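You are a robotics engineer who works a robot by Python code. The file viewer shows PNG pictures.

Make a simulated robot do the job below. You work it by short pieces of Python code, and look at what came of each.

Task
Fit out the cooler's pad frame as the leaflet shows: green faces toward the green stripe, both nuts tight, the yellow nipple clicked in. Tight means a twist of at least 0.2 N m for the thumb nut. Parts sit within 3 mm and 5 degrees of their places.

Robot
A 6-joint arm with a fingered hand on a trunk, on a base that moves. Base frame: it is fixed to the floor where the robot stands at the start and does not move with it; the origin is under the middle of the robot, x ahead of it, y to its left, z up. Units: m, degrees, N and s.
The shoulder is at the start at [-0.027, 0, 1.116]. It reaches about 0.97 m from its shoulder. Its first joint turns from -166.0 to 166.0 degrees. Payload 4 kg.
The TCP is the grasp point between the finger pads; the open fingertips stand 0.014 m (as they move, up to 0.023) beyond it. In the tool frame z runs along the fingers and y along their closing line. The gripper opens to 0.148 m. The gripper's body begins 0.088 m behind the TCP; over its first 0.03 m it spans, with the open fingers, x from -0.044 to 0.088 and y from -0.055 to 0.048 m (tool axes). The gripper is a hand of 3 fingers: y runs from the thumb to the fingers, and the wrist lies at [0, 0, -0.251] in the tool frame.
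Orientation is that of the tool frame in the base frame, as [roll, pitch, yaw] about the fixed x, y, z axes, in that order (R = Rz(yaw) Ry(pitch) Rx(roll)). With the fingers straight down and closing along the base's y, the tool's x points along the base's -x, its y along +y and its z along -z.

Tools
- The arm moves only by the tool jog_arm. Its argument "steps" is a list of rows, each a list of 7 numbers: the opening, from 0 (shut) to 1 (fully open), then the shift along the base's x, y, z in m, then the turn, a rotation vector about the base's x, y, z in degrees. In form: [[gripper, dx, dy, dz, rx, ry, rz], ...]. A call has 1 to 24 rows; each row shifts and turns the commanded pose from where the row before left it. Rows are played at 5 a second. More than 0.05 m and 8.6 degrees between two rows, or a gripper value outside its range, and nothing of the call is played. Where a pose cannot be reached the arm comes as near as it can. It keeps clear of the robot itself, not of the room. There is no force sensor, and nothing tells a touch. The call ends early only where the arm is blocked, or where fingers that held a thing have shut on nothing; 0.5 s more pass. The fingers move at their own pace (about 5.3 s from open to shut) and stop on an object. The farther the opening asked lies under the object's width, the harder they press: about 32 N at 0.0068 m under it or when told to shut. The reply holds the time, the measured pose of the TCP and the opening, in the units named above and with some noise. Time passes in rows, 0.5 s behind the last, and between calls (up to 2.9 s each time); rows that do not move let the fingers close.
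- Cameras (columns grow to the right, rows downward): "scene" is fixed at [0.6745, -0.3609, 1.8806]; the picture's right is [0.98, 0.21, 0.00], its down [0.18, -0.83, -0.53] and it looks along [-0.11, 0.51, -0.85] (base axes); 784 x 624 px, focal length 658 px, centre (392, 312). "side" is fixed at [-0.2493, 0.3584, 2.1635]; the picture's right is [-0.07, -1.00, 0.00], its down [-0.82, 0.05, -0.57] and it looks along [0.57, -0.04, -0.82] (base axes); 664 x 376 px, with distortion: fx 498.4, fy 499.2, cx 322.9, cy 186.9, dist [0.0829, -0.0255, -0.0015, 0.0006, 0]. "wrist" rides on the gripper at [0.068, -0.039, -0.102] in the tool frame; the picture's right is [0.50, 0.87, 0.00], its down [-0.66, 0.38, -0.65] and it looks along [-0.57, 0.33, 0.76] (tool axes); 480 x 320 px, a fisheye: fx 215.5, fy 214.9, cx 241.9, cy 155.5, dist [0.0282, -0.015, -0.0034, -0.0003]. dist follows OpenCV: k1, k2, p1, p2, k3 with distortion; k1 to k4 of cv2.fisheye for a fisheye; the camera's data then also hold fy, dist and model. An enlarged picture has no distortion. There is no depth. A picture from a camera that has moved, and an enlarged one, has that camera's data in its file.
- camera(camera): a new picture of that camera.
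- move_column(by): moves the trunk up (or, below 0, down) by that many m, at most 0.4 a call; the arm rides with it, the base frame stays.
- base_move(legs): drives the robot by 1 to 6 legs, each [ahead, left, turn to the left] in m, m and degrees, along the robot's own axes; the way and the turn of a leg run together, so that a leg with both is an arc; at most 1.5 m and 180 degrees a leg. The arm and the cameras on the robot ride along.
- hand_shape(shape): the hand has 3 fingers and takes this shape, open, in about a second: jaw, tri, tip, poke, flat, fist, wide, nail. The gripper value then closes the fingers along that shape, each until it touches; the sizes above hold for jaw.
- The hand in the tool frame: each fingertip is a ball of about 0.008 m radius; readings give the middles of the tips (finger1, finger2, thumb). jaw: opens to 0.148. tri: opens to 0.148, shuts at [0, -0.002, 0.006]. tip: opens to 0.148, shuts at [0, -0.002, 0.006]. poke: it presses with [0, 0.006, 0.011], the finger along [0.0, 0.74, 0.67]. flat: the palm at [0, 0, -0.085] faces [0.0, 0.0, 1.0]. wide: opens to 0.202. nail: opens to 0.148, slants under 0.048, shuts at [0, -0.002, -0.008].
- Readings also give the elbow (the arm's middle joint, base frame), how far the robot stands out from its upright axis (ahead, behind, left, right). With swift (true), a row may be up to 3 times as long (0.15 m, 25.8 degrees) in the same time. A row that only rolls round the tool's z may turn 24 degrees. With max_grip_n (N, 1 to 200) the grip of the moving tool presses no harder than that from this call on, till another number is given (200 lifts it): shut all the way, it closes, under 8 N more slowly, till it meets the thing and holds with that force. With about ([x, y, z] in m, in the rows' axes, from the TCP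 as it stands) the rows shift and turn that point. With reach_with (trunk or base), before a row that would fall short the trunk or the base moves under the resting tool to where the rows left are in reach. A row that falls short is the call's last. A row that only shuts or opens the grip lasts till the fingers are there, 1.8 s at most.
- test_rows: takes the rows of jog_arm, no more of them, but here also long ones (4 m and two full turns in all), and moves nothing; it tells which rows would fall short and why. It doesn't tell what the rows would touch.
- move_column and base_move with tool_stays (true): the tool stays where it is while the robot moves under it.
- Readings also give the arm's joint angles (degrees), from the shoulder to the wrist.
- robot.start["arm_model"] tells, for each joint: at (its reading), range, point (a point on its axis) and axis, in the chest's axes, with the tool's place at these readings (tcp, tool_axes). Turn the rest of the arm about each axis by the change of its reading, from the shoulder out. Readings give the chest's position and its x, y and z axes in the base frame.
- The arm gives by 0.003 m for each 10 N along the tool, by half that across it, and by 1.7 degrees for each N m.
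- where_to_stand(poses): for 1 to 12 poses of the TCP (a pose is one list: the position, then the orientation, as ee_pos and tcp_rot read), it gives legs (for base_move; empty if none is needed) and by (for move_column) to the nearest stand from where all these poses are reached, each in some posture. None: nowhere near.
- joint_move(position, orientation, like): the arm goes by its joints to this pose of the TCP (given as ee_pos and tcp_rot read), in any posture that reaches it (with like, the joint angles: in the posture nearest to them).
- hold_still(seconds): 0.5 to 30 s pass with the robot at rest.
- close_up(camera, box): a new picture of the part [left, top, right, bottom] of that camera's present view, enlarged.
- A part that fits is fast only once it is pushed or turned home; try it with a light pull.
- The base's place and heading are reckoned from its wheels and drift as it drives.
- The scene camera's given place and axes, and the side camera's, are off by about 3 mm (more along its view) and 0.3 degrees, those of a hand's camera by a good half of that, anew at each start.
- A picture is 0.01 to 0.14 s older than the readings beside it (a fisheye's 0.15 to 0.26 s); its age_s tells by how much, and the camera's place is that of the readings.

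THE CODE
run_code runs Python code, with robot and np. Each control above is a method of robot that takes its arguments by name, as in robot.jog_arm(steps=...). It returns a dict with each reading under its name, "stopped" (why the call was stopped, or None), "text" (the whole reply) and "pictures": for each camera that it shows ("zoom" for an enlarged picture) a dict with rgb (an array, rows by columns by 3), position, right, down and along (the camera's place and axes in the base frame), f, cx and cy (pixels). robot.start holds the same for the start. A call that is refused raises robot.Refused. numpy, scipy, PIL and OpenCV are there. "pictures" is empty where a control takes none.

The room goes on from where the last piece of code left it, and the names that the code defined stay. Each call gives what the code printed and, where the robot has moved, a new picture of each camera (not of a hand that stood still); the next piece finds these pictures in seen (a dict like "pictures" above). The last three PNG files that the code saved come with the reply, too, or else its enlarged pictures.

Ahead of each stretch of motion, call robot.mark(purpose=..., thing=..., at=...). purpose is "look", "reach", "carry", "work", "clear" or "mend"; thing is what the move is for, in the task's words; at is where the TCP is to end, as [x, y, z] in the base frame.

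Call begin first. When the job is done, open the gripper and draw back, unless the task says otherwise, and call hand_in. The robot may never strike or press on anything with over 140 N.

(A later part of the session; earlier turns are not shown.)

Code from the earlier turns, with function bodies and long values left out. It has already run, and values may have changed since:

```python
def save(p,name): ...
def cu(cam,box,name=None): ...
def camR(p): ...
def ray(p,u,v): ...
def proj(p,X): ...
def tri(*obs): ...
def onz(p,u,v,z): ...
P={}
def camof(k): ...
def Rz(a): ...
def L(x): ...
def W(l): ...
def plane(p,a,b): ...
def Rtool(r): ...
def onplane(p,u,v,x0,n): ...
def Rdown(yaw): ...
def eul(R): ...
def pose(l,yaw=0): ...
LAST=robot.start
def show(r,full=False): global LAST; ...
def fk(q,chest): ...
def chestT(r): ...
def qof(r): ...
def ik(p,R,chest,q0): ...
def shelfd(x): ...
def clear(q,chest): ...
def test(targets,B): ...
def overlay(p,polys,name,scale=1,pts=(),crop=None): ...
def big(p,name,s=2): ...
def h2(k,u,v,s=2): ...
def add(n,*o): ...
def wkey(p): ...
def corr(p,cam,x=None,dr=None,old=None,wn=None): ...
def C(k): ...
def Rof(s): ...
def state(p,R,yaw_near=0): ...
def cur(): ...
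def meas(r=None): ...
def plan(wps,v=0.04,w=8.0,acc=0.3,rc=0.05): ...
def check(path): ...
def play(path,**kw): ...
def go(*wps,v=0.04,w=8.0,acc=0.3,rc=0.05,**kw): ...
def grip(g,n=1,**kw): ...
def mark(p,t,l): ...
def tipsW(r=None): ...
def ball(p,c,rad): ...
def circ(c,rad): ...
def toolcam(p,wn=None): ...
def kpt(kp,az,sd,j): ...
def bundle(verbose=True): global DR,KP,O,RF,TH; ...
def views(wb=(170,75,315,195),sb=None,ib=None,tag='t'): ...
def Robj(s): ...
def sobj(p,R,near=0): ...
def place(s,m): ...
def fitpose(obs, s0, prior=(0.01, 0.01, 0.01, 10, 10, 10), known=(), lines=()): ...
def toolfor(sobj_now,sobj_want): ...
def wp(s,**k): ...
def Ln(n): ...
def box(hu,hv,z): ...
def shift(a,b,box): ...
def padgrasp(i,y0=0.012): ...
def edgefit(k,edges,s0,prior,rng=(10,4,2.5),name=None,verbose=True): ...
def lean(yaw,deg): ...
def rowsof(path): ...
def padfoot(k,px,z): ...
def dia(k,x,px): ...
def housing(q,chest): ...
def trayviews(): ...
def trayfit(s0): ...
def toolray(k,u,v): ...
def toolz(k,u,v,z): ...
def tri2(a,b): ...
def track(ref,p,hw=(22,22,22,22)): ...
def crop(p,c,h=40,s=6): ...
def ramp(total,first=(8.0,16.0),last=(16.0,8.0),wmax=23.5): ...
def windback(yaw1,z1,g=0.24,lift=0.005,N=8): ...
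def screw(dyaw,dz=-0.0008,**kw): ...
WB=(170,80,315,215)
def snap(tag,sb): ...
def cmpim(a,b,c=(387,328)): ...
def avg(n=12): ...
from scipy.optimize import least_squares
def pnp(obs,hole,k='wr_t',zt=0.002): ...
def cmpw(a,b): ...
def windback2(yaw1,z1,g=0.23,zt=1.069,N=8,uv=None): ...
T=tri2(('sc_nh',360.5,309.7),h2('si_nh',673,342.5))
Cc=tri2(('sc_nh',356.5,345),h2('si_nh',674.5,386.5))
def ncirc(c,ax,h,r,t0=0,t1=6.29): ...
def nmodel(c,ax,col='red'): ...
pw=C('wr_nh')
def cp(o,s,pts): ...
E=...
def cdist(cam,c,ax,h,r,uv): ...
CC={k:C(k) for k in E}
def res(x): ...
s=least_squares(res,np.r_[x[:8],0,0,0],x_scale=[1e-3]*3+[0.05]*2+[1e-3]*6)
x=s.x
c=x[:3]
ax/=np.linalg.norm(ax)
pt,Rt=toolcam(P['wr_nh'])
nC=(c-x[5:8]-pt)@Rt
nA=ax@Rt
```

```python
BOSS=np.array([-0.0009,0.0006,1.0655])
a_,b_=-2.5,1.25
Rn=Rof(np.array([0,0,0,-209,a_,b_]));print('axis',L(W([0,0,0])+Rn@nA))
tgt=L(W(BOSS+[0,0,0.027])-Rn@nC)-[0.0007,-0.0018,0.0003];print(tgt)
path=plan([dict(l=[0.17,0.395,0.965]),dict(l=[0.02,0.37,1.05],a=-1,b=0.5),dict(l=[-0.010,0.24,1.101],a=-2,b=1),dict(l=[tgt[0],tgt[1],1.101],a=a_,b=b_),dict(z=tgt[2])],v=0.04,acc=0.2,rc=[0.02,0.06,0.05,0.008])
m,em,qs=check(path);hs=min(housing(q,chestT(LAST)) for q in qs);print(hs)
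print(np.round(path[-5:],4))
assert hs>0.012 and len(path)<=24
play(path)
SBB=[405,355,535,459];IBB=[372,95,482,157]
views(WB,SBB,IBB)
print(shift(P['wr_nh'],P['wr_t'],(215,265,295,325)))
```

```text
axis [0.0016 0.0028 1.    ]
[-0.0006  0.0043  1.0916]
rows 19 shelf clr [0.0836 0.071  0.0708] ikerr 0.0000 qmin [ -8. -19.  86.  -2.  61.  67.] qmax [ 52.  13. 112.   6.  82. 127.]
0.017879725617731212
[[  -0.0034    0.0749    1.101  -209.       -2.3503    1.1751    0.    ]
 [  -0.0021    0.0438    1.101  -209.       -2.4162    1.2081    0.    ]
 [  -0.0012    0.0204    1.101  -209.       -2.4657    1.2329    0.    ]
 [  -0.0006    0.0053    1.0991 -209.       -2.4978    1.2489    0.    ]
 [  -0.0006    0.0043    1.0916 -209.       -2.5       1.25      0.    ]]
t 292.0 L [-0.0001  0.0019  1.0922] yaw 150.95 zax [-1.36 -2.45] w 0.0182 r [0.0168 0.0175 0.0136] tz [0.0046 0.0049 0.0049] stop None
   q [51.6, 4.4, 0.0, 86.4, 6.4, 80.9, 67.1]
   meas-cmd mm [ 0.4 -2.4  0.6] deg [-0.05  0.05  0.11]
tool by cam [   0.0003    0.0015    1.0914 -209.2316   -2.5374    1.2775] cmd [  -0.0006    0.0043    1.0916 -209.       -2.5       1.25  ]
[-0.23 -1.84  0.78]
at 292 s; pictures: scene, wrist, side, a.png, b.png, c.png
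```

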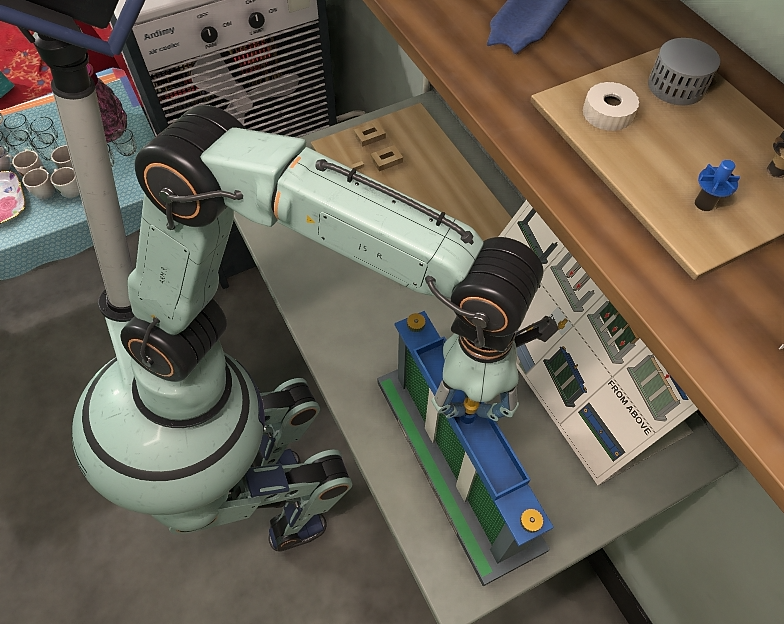

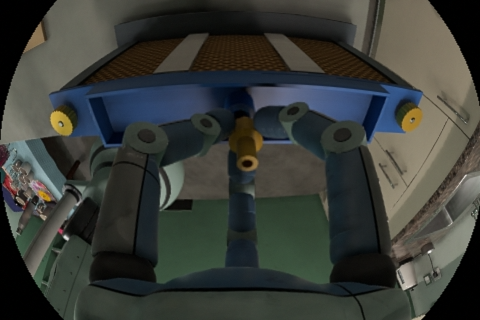

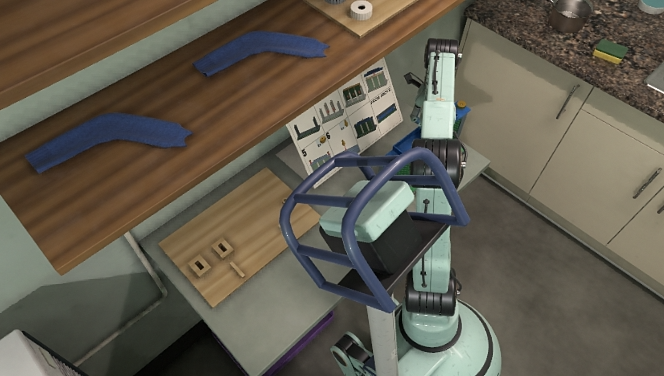

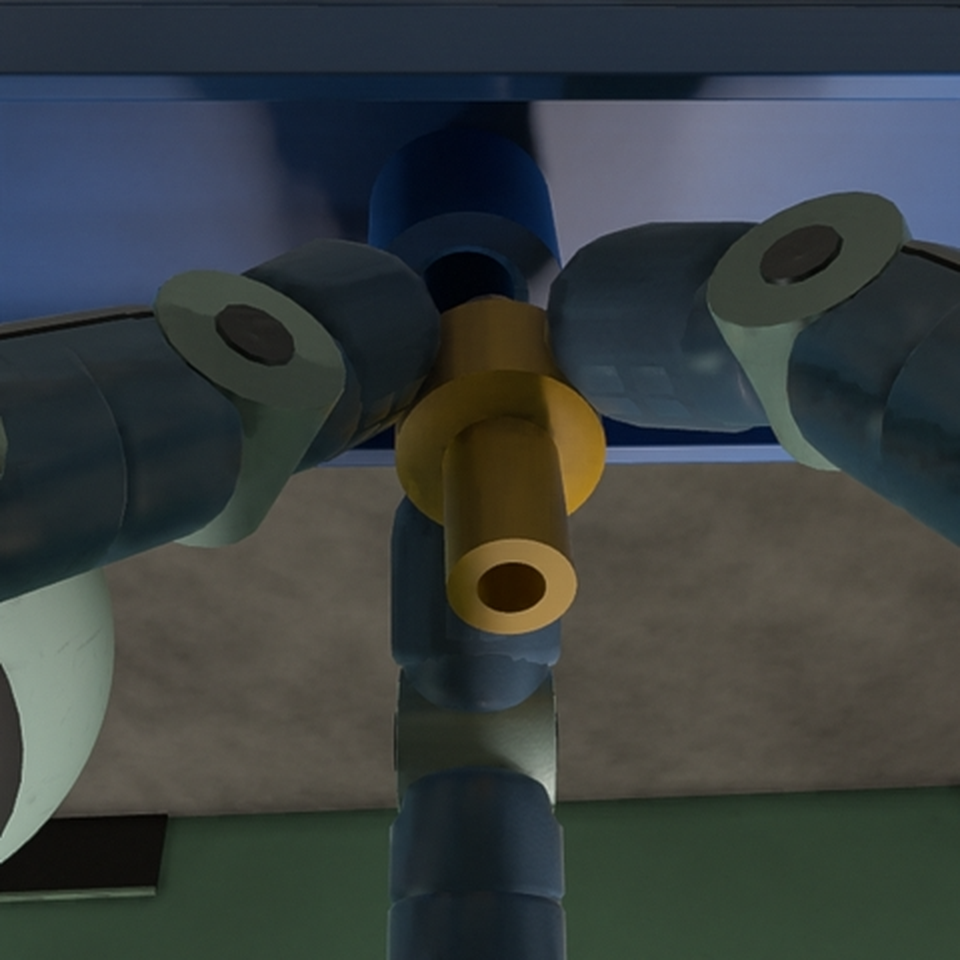

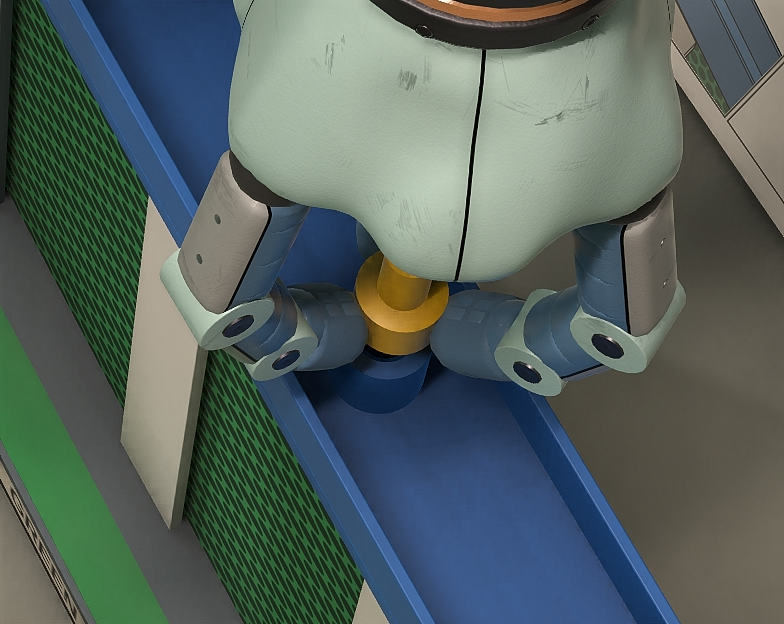

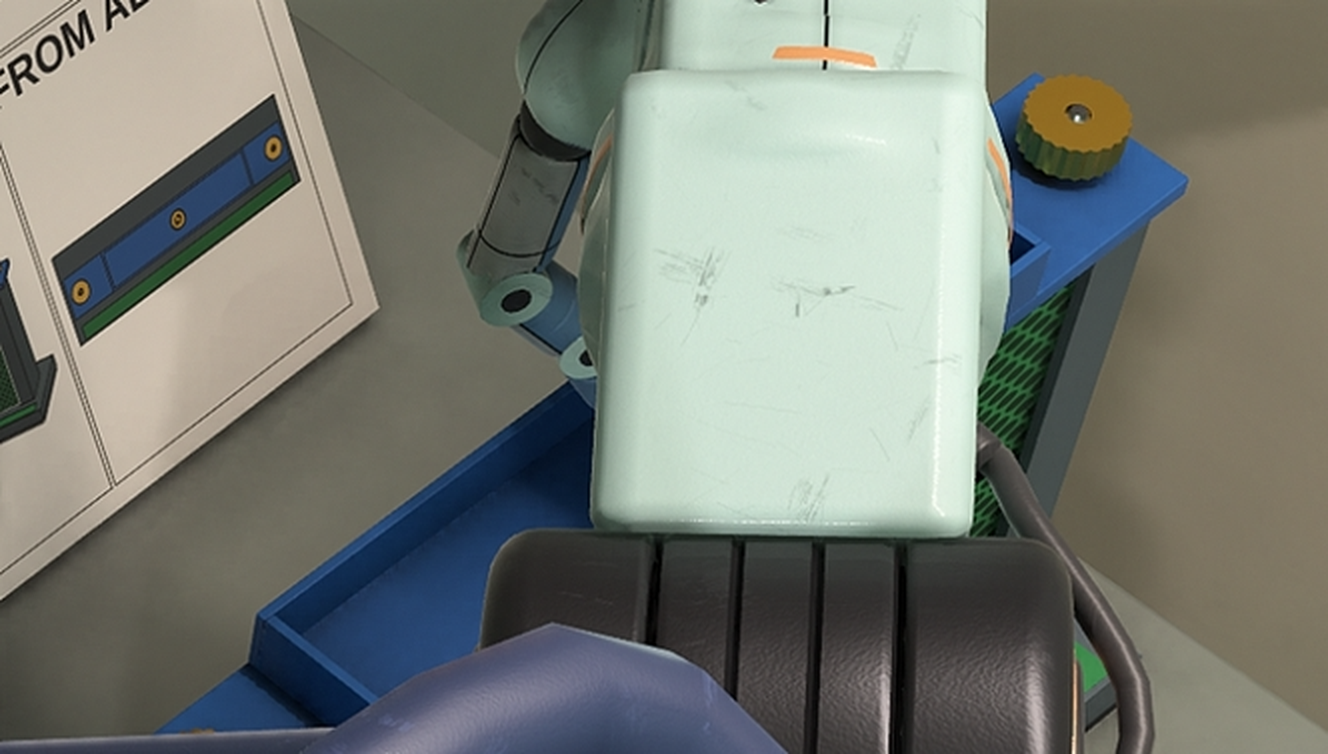

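```python
P['wr_h1'],P['sc_h1']=P['wr_t'],P['sc_t']
def bright(p,g=0.6):
    q=dict(p);q['rgb']=(255*(p['rgb']/255.)**g).astype(np.uint8);return q
overlay(bright(C('wr_h1')),[],'a.png',scale=4,crop=(650,200,1300,1350))
overlay(bright(C('sc_h1'),0.8),[],'b.png',scale=5,crop=(1600,1200,2350,2120))
overlay(C('sc_b0'),[(circ(BOSS,0.011),'red'),(circ(BOSS,0.007),'red'),(circ(BOSS-[0,0,0.02],0.011),'red'),(circ(BOSS-[0,0,0.0015],0.0053),'lime')],'c.png',scale=5,crop=(1600,1200,2350,2120))
```

```text
at 292 s; pictures: a.png, b.png, c.png
```

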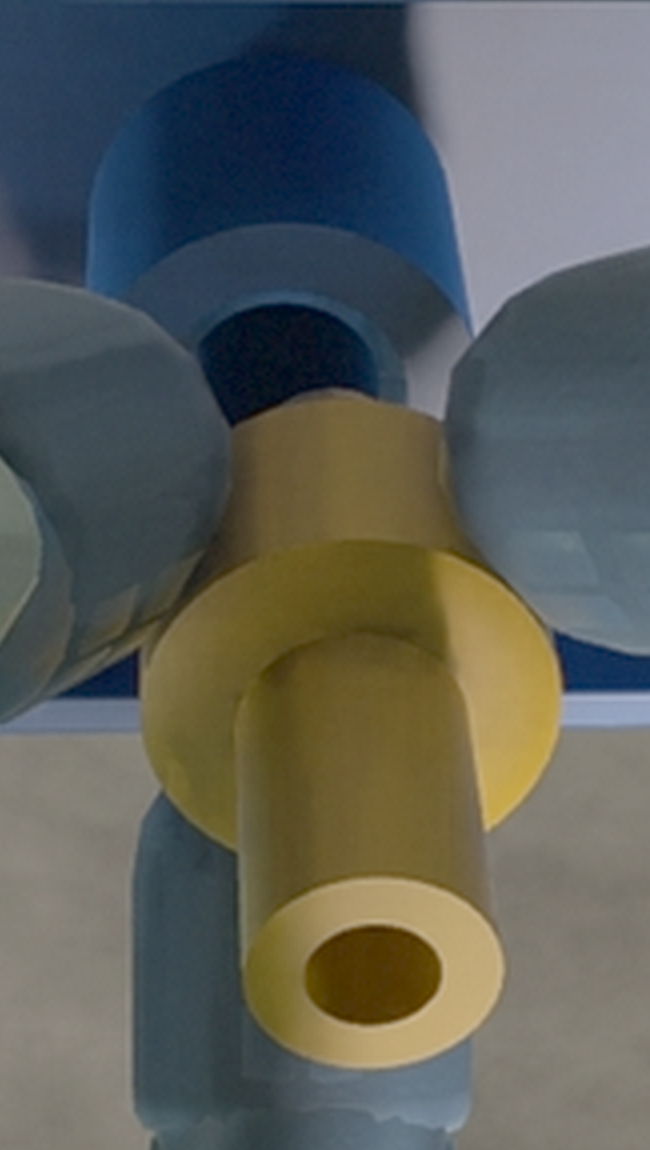

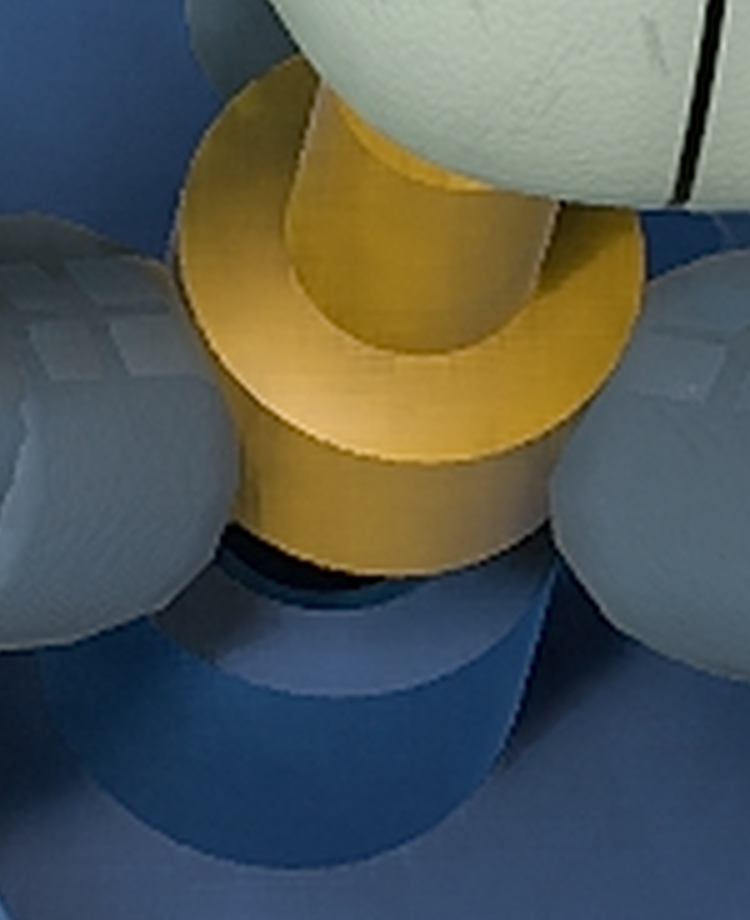

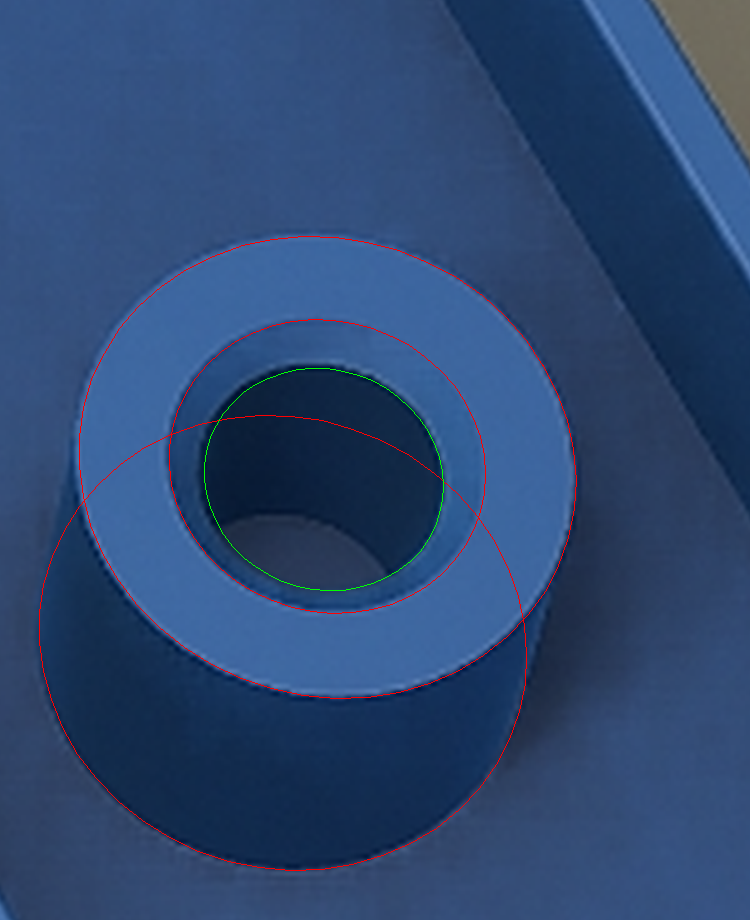

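```python
ow=(650,200);os_=(1600,1200)
E={'wr_h1':{(0.018,0.0055):cp(ow,4,[(376,878),(372,1068),(244,978),(504,967)]),(0,0.01):cp(ow,4,[(362,539),(141,710),(562,695),(237,850),(486,829)]),(-0.012,0.01):cp(ow,4,[(260,415),(340,399),(420,411)])},
 'sc_h1':{(0.018,0.0055):cp(os_,5,[(345,120),(400,170),(470,191)]),(0,0.01):cp(os_,5,[(180,240),(643,270),(420,461),(290,60),(260,400),(580,405)]),(-0.012,0.01):cp(os_,5,[(395,577),(240,525),(545,522)])}}
EB={(0,0.011):cp(ow,4,[(285,223),(125,290),(455,305),(200,240),(380,241)]),(0,0.007):cp(ow,4,[(285,290),(407,385)]),(-0.02,0.011):cp(ow,4,[(270,54),(130,110),(410,115)])}
CC={k:C(k) for k in E};Z=np.array([0,0,1.])
def res(x):
    c=x[:3];ax=np.array([x[3],x[4],1.]);ax/=np.linalg.norm(ax);r=[]
    for k in E:
        off=x[5:8] if k[0]=='w' else 0
        for (h,rad),pts in E[k].items(): r+=[cdist(CC[k],c-off,ax,h,rad,p)/0.1 for p in pts]
    for (h,rad),pts in EB.items(): r+=[cdist(CC['wr_h1'],W(BOSS)-x[5:8],Z,h,rad,p)/0.1 for p in pts]
    return np.r_[r,x[5:8]/0.002]
s=least_squares(res,np.r_[W(BOSS+[0,0,0.027]),0,0,0,0,0],x_scale=[1e-3]*3+[0.05]*2+[1e-3]*3);x=s.x
c=x[:3];ax=np.array([x[3],x[4],1.]);ax/=np.linalg.norm(ax)
print(np.round(s.fun,1),'\nc-boss',L(c)-BOSS,'axis L',L(c+ax)-L(c),'dw',x[5:],'stub-boss',L(c-0.0225*ax)-BOSS)
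print('sd',np.sqrt(np.diag(np.linalg.inv(s.jac.T@s.jac))))
cH=c.copy()
```

```text
[ 0.   0.6 -1.1  1.4  0.3 -1.5  1.6 -1.4  0.2  0.1  0.7  1.4  1.1 -1.3 -0.8  0.9 -1.6 -1.5  1.  -0.1 -1.9  0.2  1.3 -0.8 -1.3  0.8 -1.1 -0.9 -0.4
 -0.9 -1.8 -0.2  3.2 -2.   0.1 -0.7  0.5] 
c-boss [-0.     -0.002   0.0278] axis L [0.0152 0.0022 0.9999] dw [ 0.0002 -0.0015  0.0009] stub-boss [-0.0004 -0.0021  0.0053]
sd [0.     0.     0.0001 0.0032 0.0026 0.0001 0.0001 0.0003]
at 292 s; pictures: none, as the robot has not moved
```

```python
go(dict(d=[0,0.002,-0.003],b=0.6),dict(d=[0,0,-0.0063]),v=0.0025,acc=0.6,rc=0.001)
def nstat(tag):
    views(WB,SBB,None,tag='t');P['wr_'+tag],P['sc_'+tag]=P['wr_t'],P['sc_t']
    print('wrist top shift',shift(P['wr_h1'],P['wr_t'],(220,265,292,320)),'scene collar shift',shift(P['sc_h1'],P['sc_t'],(368,300,435,340)),'hand',shift(P['sc_h1'],P['sc_t'],(400,150,520,260)),'tray',shift(P['sc_b0'],P['sc_t'],(560,470,660,600)))
nstat('h2')
for d in np.eye(3): print(proj(C('sc_t'),W(L(cH)+d*0.001))-proj(C('sc_t'),cH))
```

```text
rows 5 shelf clr [0.087  0.0759 0.0757] ikerr 0.0000 qmin [51.  3. 88.  7. 79. 67.] qmax [52.  4. 89.  7. 80. 67.]
t 293.3 L [0.0001 0.0045 1.0818] yaw 150.82 zax [-0.51 -2.35] w 0.0186 r [0.0168 0.0173 0.0136] tz [0.0046 0.0054 0.0049] stop None
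   q [51.7, 3.9, 0.0, 88.7, 7.1, 78.9, 66.7]
   meas-cmd mm [ 0.6 -1.7 -0.5] deg [-0.16  0.15 -0.09]
tool by cam [  -0.0028    0.003     1.0818 -209.2306   -2.3527    0.5812] cmd [  -0.0006    0.0063    1.0823 -209.       -2.5       0.6   ]
wrist top shift [-2.29 -0.81  0.99] scene collar shift [-12.87   8.68   0.97] hand [-23.01  24.84   0.97] tray [-24.01 -39.93   0.94]
[[ 4.0548 -1.8616]]
[[-2.2801 -3.8665]]
[[ 0.4835 -1.8865]]
at 293 s; pictures: scene, wrist, side, a.png, b.png
```

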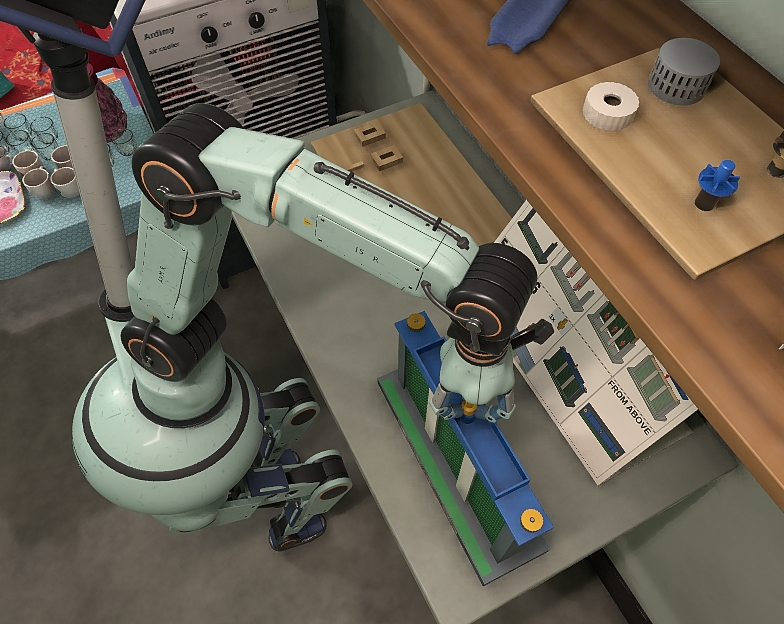

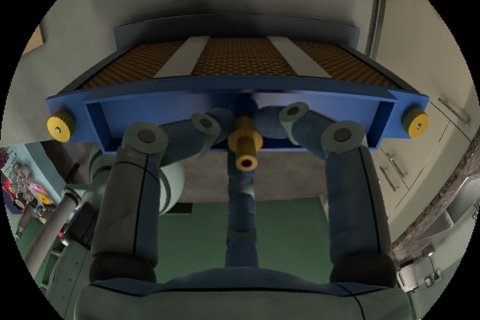

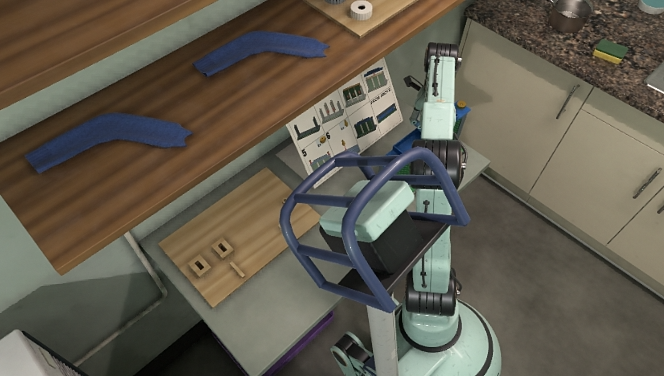

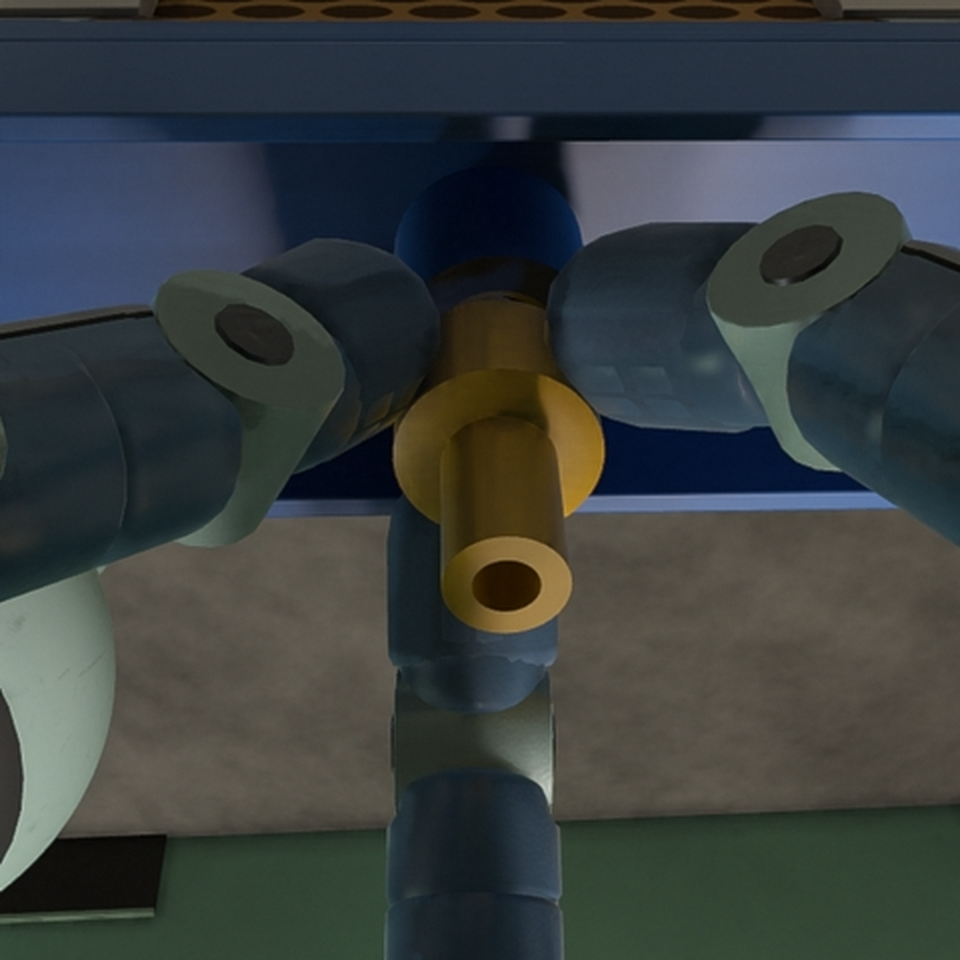

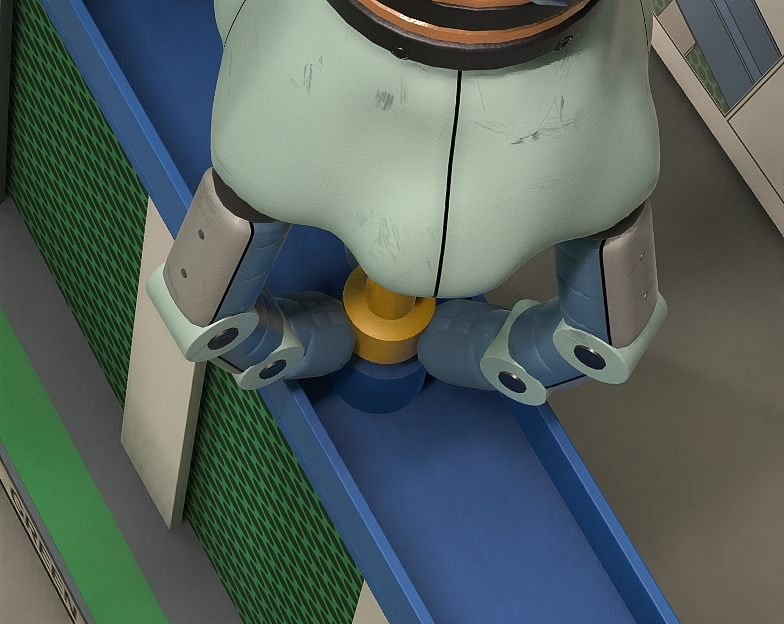

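```python
mark('work','yellow nipple',[-0.0005,0.003,1.076])
go(dict(d=[0.0004,-0.0005,-0.002]),dict(d=[0,0,-0.006]),v=0.002,acc=0.6,rc=0.001,max_grip_n=20)
def nstat(tag):
    views(WB,SBB,None,tag='t');P['wr_'+tag],P['sc_'+tag]=P['wr_t'],P['sc_t']
    sh=shift(P['sc_h1'],P['sc_t'],(368,300,435,340));p=C('sc_t');uv=proj(p,cH)[0]+sh[:2]
    hs=np.arange(0.008,0.03,0.00005);U=np.array([proj(p,W(BOSS+[0,0,h]))[0] for h in hs]);i=np.argmin(np.linalg.norm(U-uv,axis=1))
    print('wrist top shift',shift(P['wr_h1'],P['wr_t'],(220,265,292,320)),'scene collar shift',sh,'gap if on axis mm %.2f'%((hs[i]-0.012)*1000),'resid px',uv-U[i],'boss',shift(P['sc_h1'],P['sc_t'],(345,392,415,420)))
    overlay(bright(C('wr_t')),[],'a.png',scale=3,crop=(300,250,1200,1100))
    overlay(bright(p,0.8),[(circ(BOSS+[0,0,0.012],0.01),'red'),(circ(BOSS,0.01),'lime')],'c.png',scale=5,crop=(1500,1300,2350,2120))
nstat('h3')
```

```text
rows 5 shelf clr [0.0917 0.0817 0.0815] ikerr 0.0000 qmin [51.  3. 89.  7. 77. 67.] qmax [51.  4. 90.  7. 78. 67.]
t 294.6 L [0.0012 0.0038 1.0764] yaw 150.82 zax [-0.51 -2.35] w 0.0187 r [0.016  0.0155 0.0131] tz [0.0042 0.004  0.0054] stop None
   q [51.4, 4.2, 0.0, 89.2, 7.1, 78.1, 66.9]
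   meas-cmd mm [ 1.4 -2.   2.1] deg [-0.16  0.15 -0.09]
tool by cam [  -0.0009    0.0026    1.0759 -209.2245   -2.4433    0.5751] cmd [  -0.0002    0.0058    1.0743 -209.       -2.5       0.6   ]
wrist top shift [-0.89  4.25  0.98] scene collar shift [-10.58  16.82   0.97] gap if on axis mm 2.60 resid px [0.115  0.0174] boss [-0.03  0.04  0.99]
at 295 s; pictures: scene, wrist, side, b.png, a.png, c.png
```

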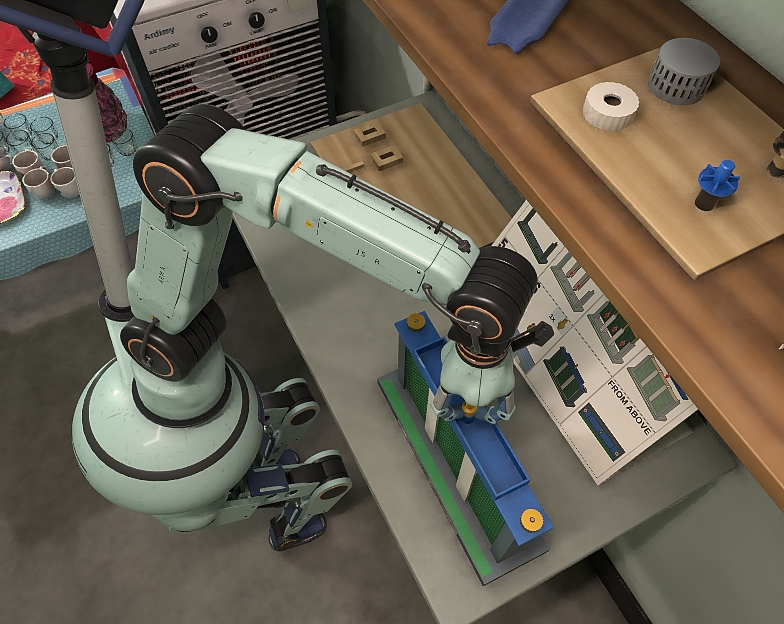

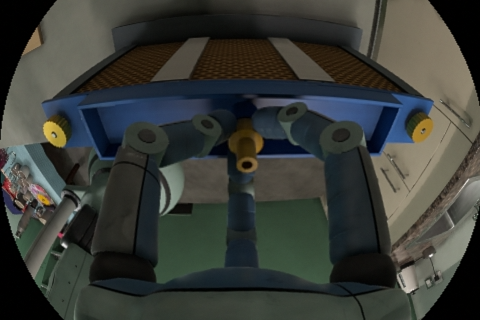

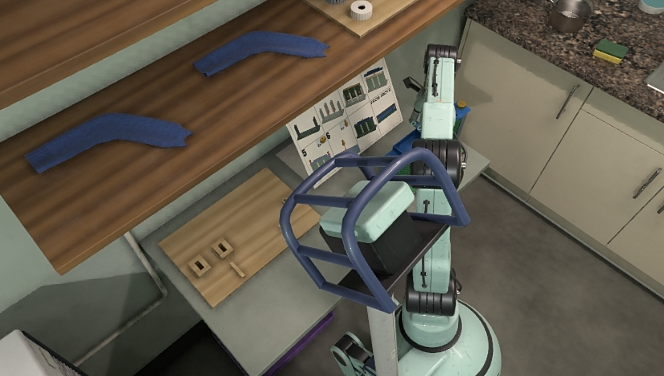

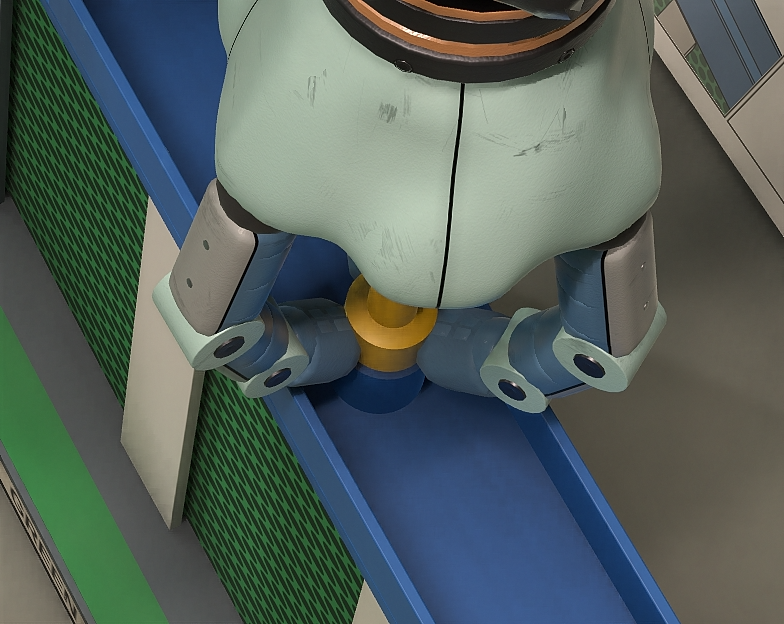

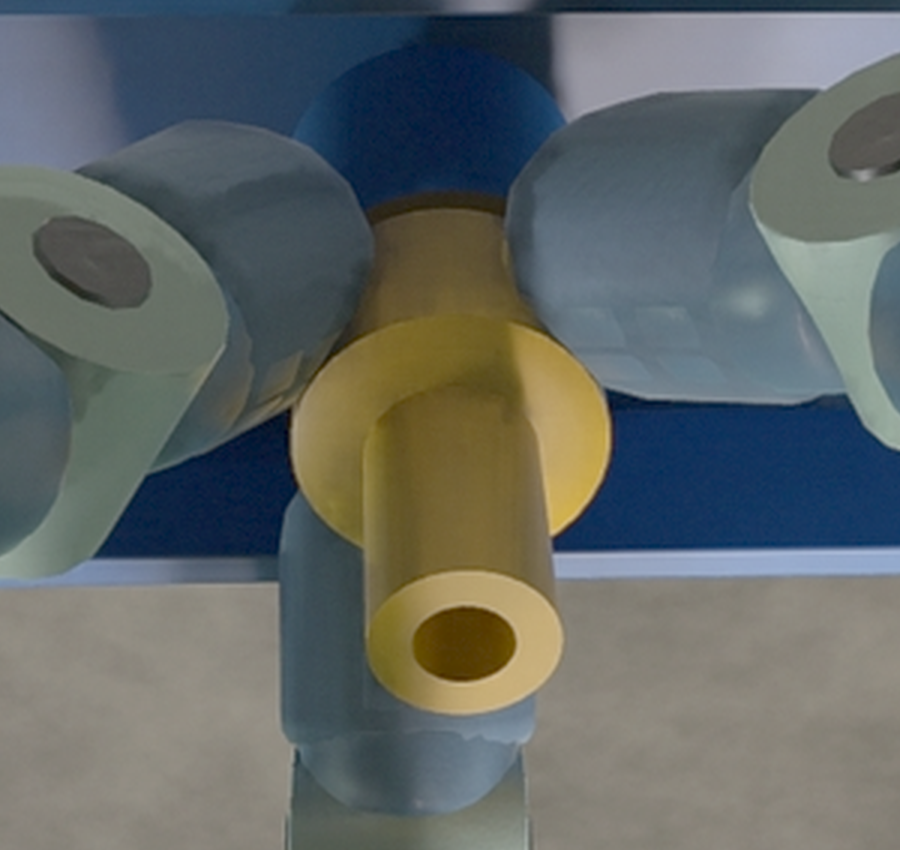

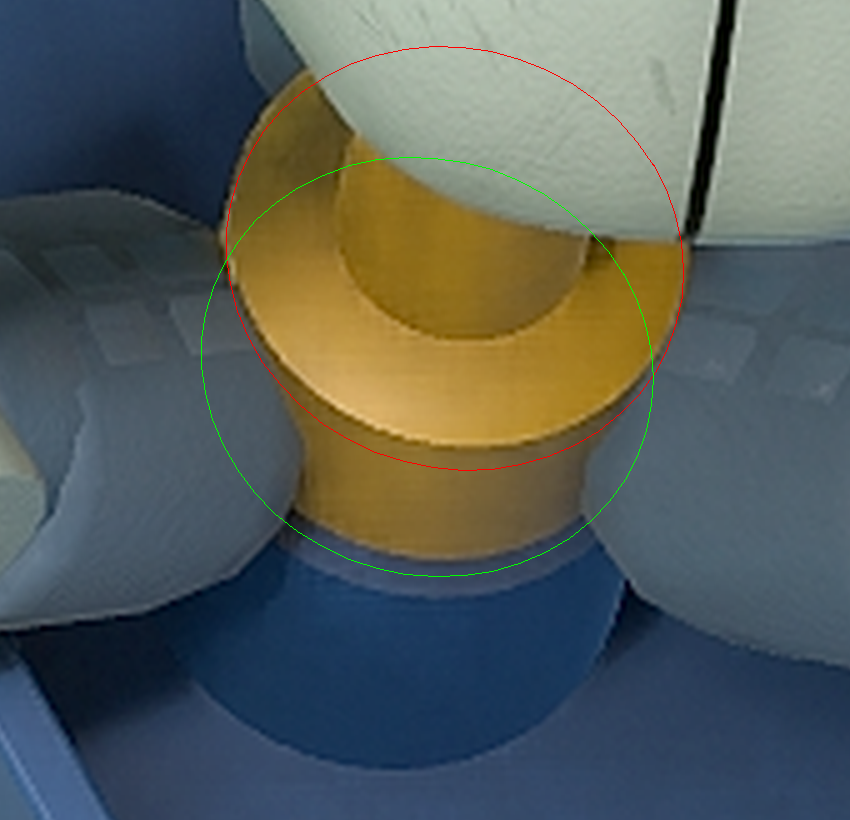

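```python
go(dict(d=[-0.0003,0,-0.0045]),v=0.0015,acc=0.6)
nstat('h4')
```

```text
rows 4 shelf clr [0.0948 0.086  0.0858] ikerr 0.0000 qmin [51.  4. 90.  7. 77. 67.] qmax [51.  4. 91.  7. 77. 67.]
t 295.4 L [0.0007 0.0025 1.0759] yaw 150.81 zax [-0.34 -2.67] w 0.0185 r [0.016  0.0155 0.0122] tz [0.0042 0.004  0.0037] stop None
   q [51.4, 4.0, 0.0, 89.7, 7.1, 77.5, 66.8]
   meas-cmd mm [ 1.1 -3.2  6.1] deg [-0.17 -0.17 -0.25]
tool by cam [  -0.0007    0.0035    1.0753 -209.1449   -2.6494    0.5276] cmd [  -0.0005    0.0058    1.0698 -209.       -2.5       0.6   ]
wrist top shift [3.06 6.86 0.98] scene collar shift [-11.99  20.9    0.97] gap if on axis mm 0.35 resid px [-0.2498 -0.0363] boss [-0.03  0.03  0.99]
at 295 s; pictures: scene, wrist, side, b.png, a.png, c.png
```

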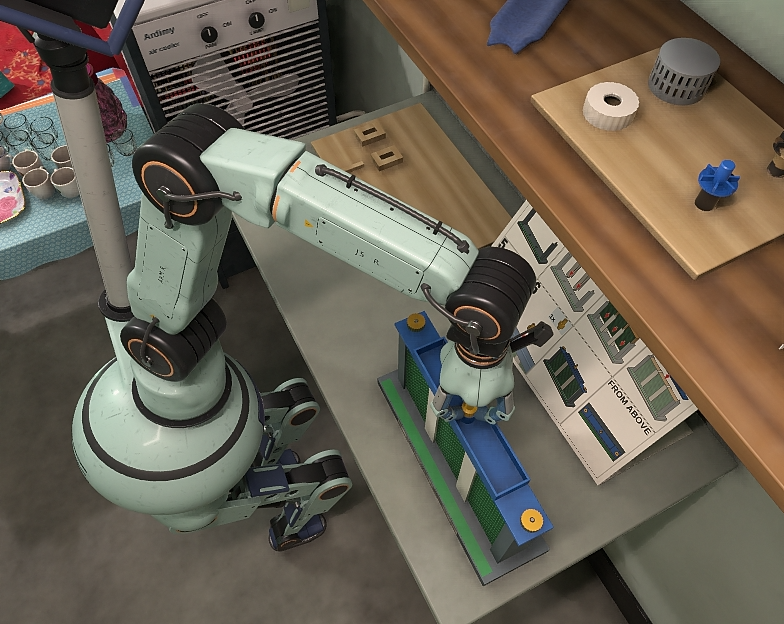

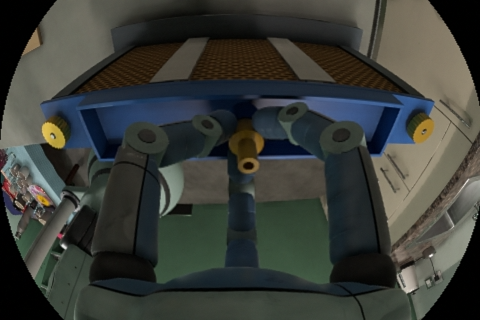

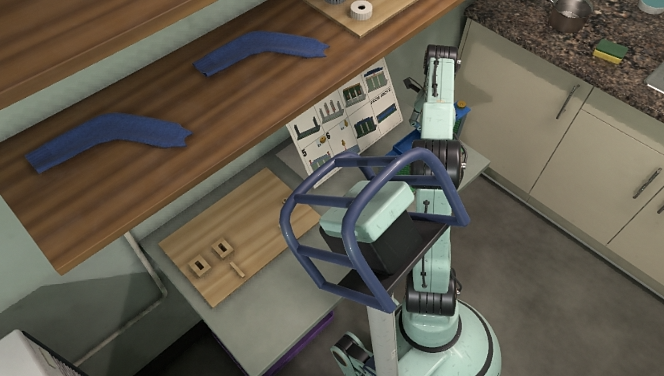

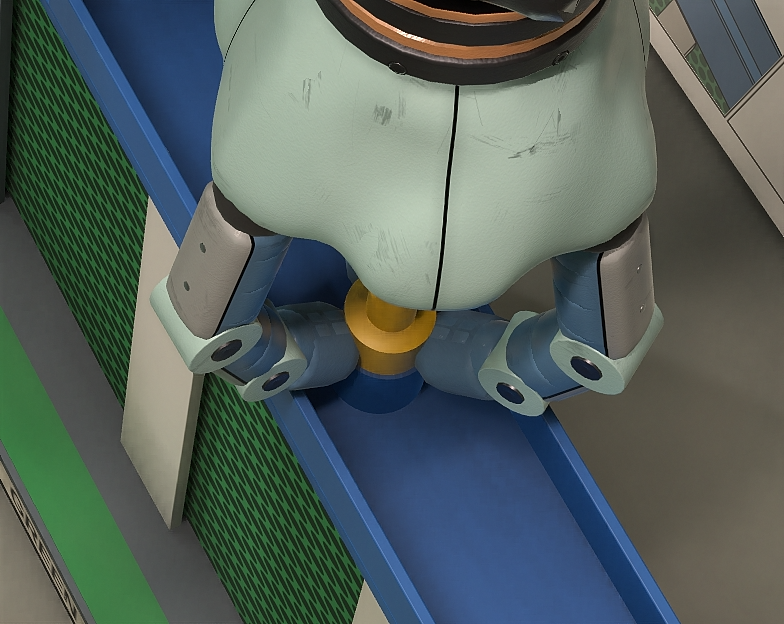

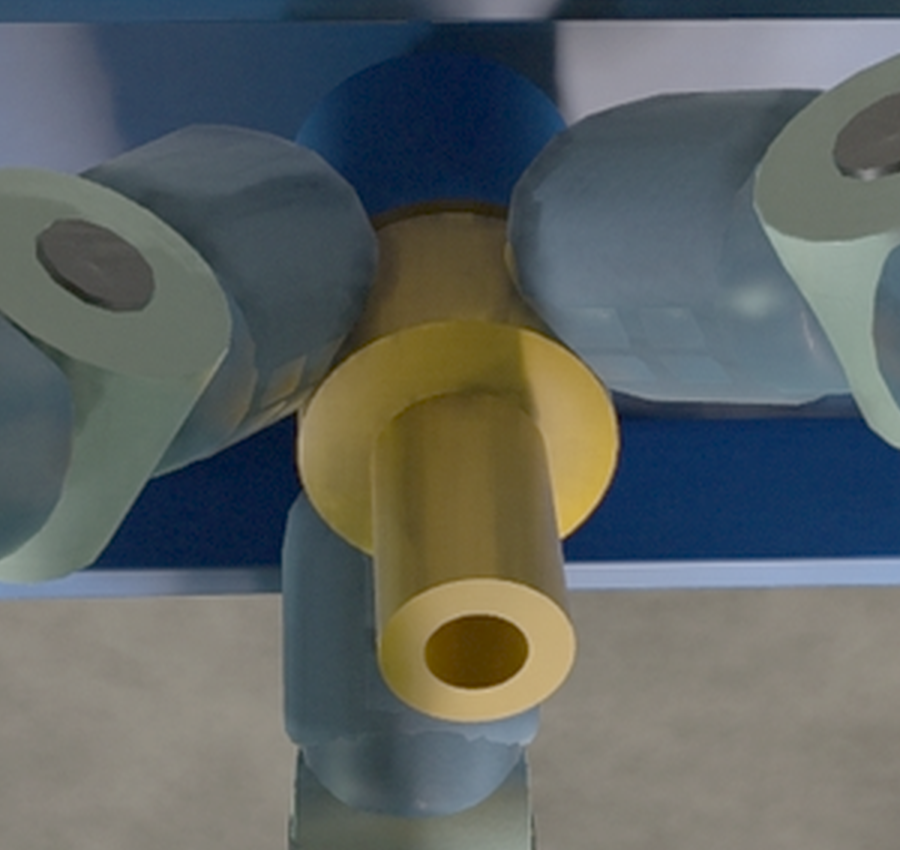

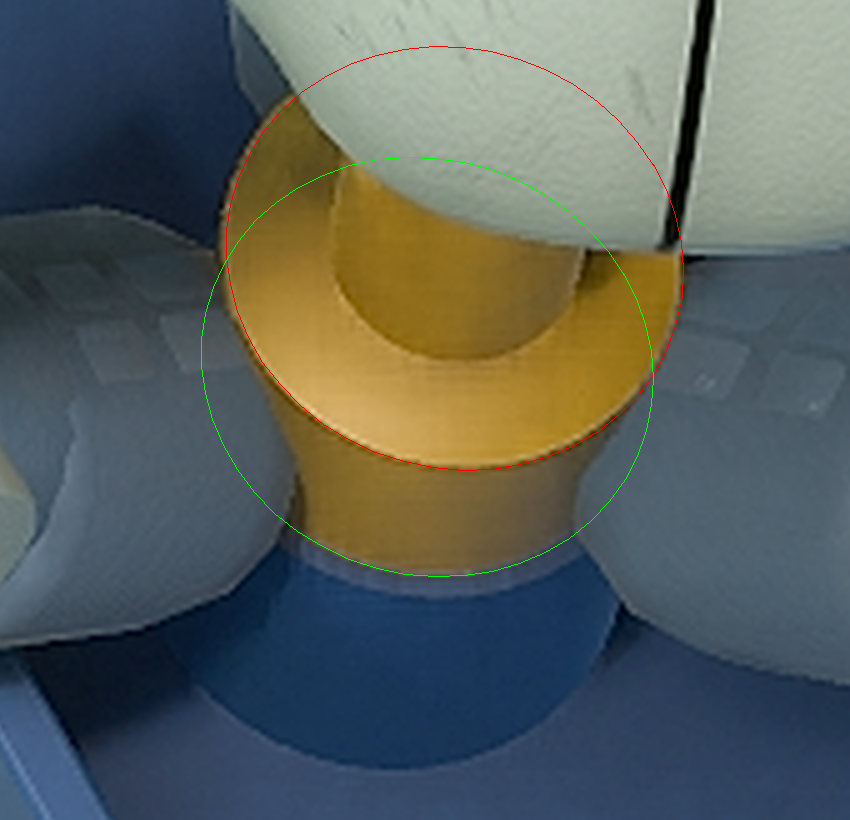

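```python
go(dict(z=1.0778),v=0.0022,acc=0.5)
nstat('h5')
```

```text
rows 5 shelf clr [0.0931 0.0837 0.0835] ikerr 0.0000 qmin [51.  4. 90.  7. 77. 67.] qmax [51.  4. 91.  7. 78. 67.]
t 296.6 L [0.0008 0.0039 1.077 ] yaw 150.82 zax [-0.46 -2.26] w 0.0182 r [0.016  0.0155 0.0121] tz [0.0042 0.004  0.0052] stop None
   q [51.5, 4.1, 0.0, 89.3, 7.1, 78.0, 66.8]
   meas-cmd mm [ 1.3 -1.9 -0.8] deg [-0.16  0.24 -0.14]
tool by cam [   0.0001    0.0051    1.0761 -209.2329   -2.3839    0.5976] cmd [  -0.0005    0.0058    1.0778 -209.       -2.5       0.6   ]
wrist top shift [1.78 3.53 0.97] scene collar shift [-11.99  20.91   0.98] gap if on axis mm 0.35 resid px [-0.2498 -0.0263] boss [-0.05  0.03  0.99]
at 297 s; pictures: scene, wrist, side, b.png, a.png, c.png
```

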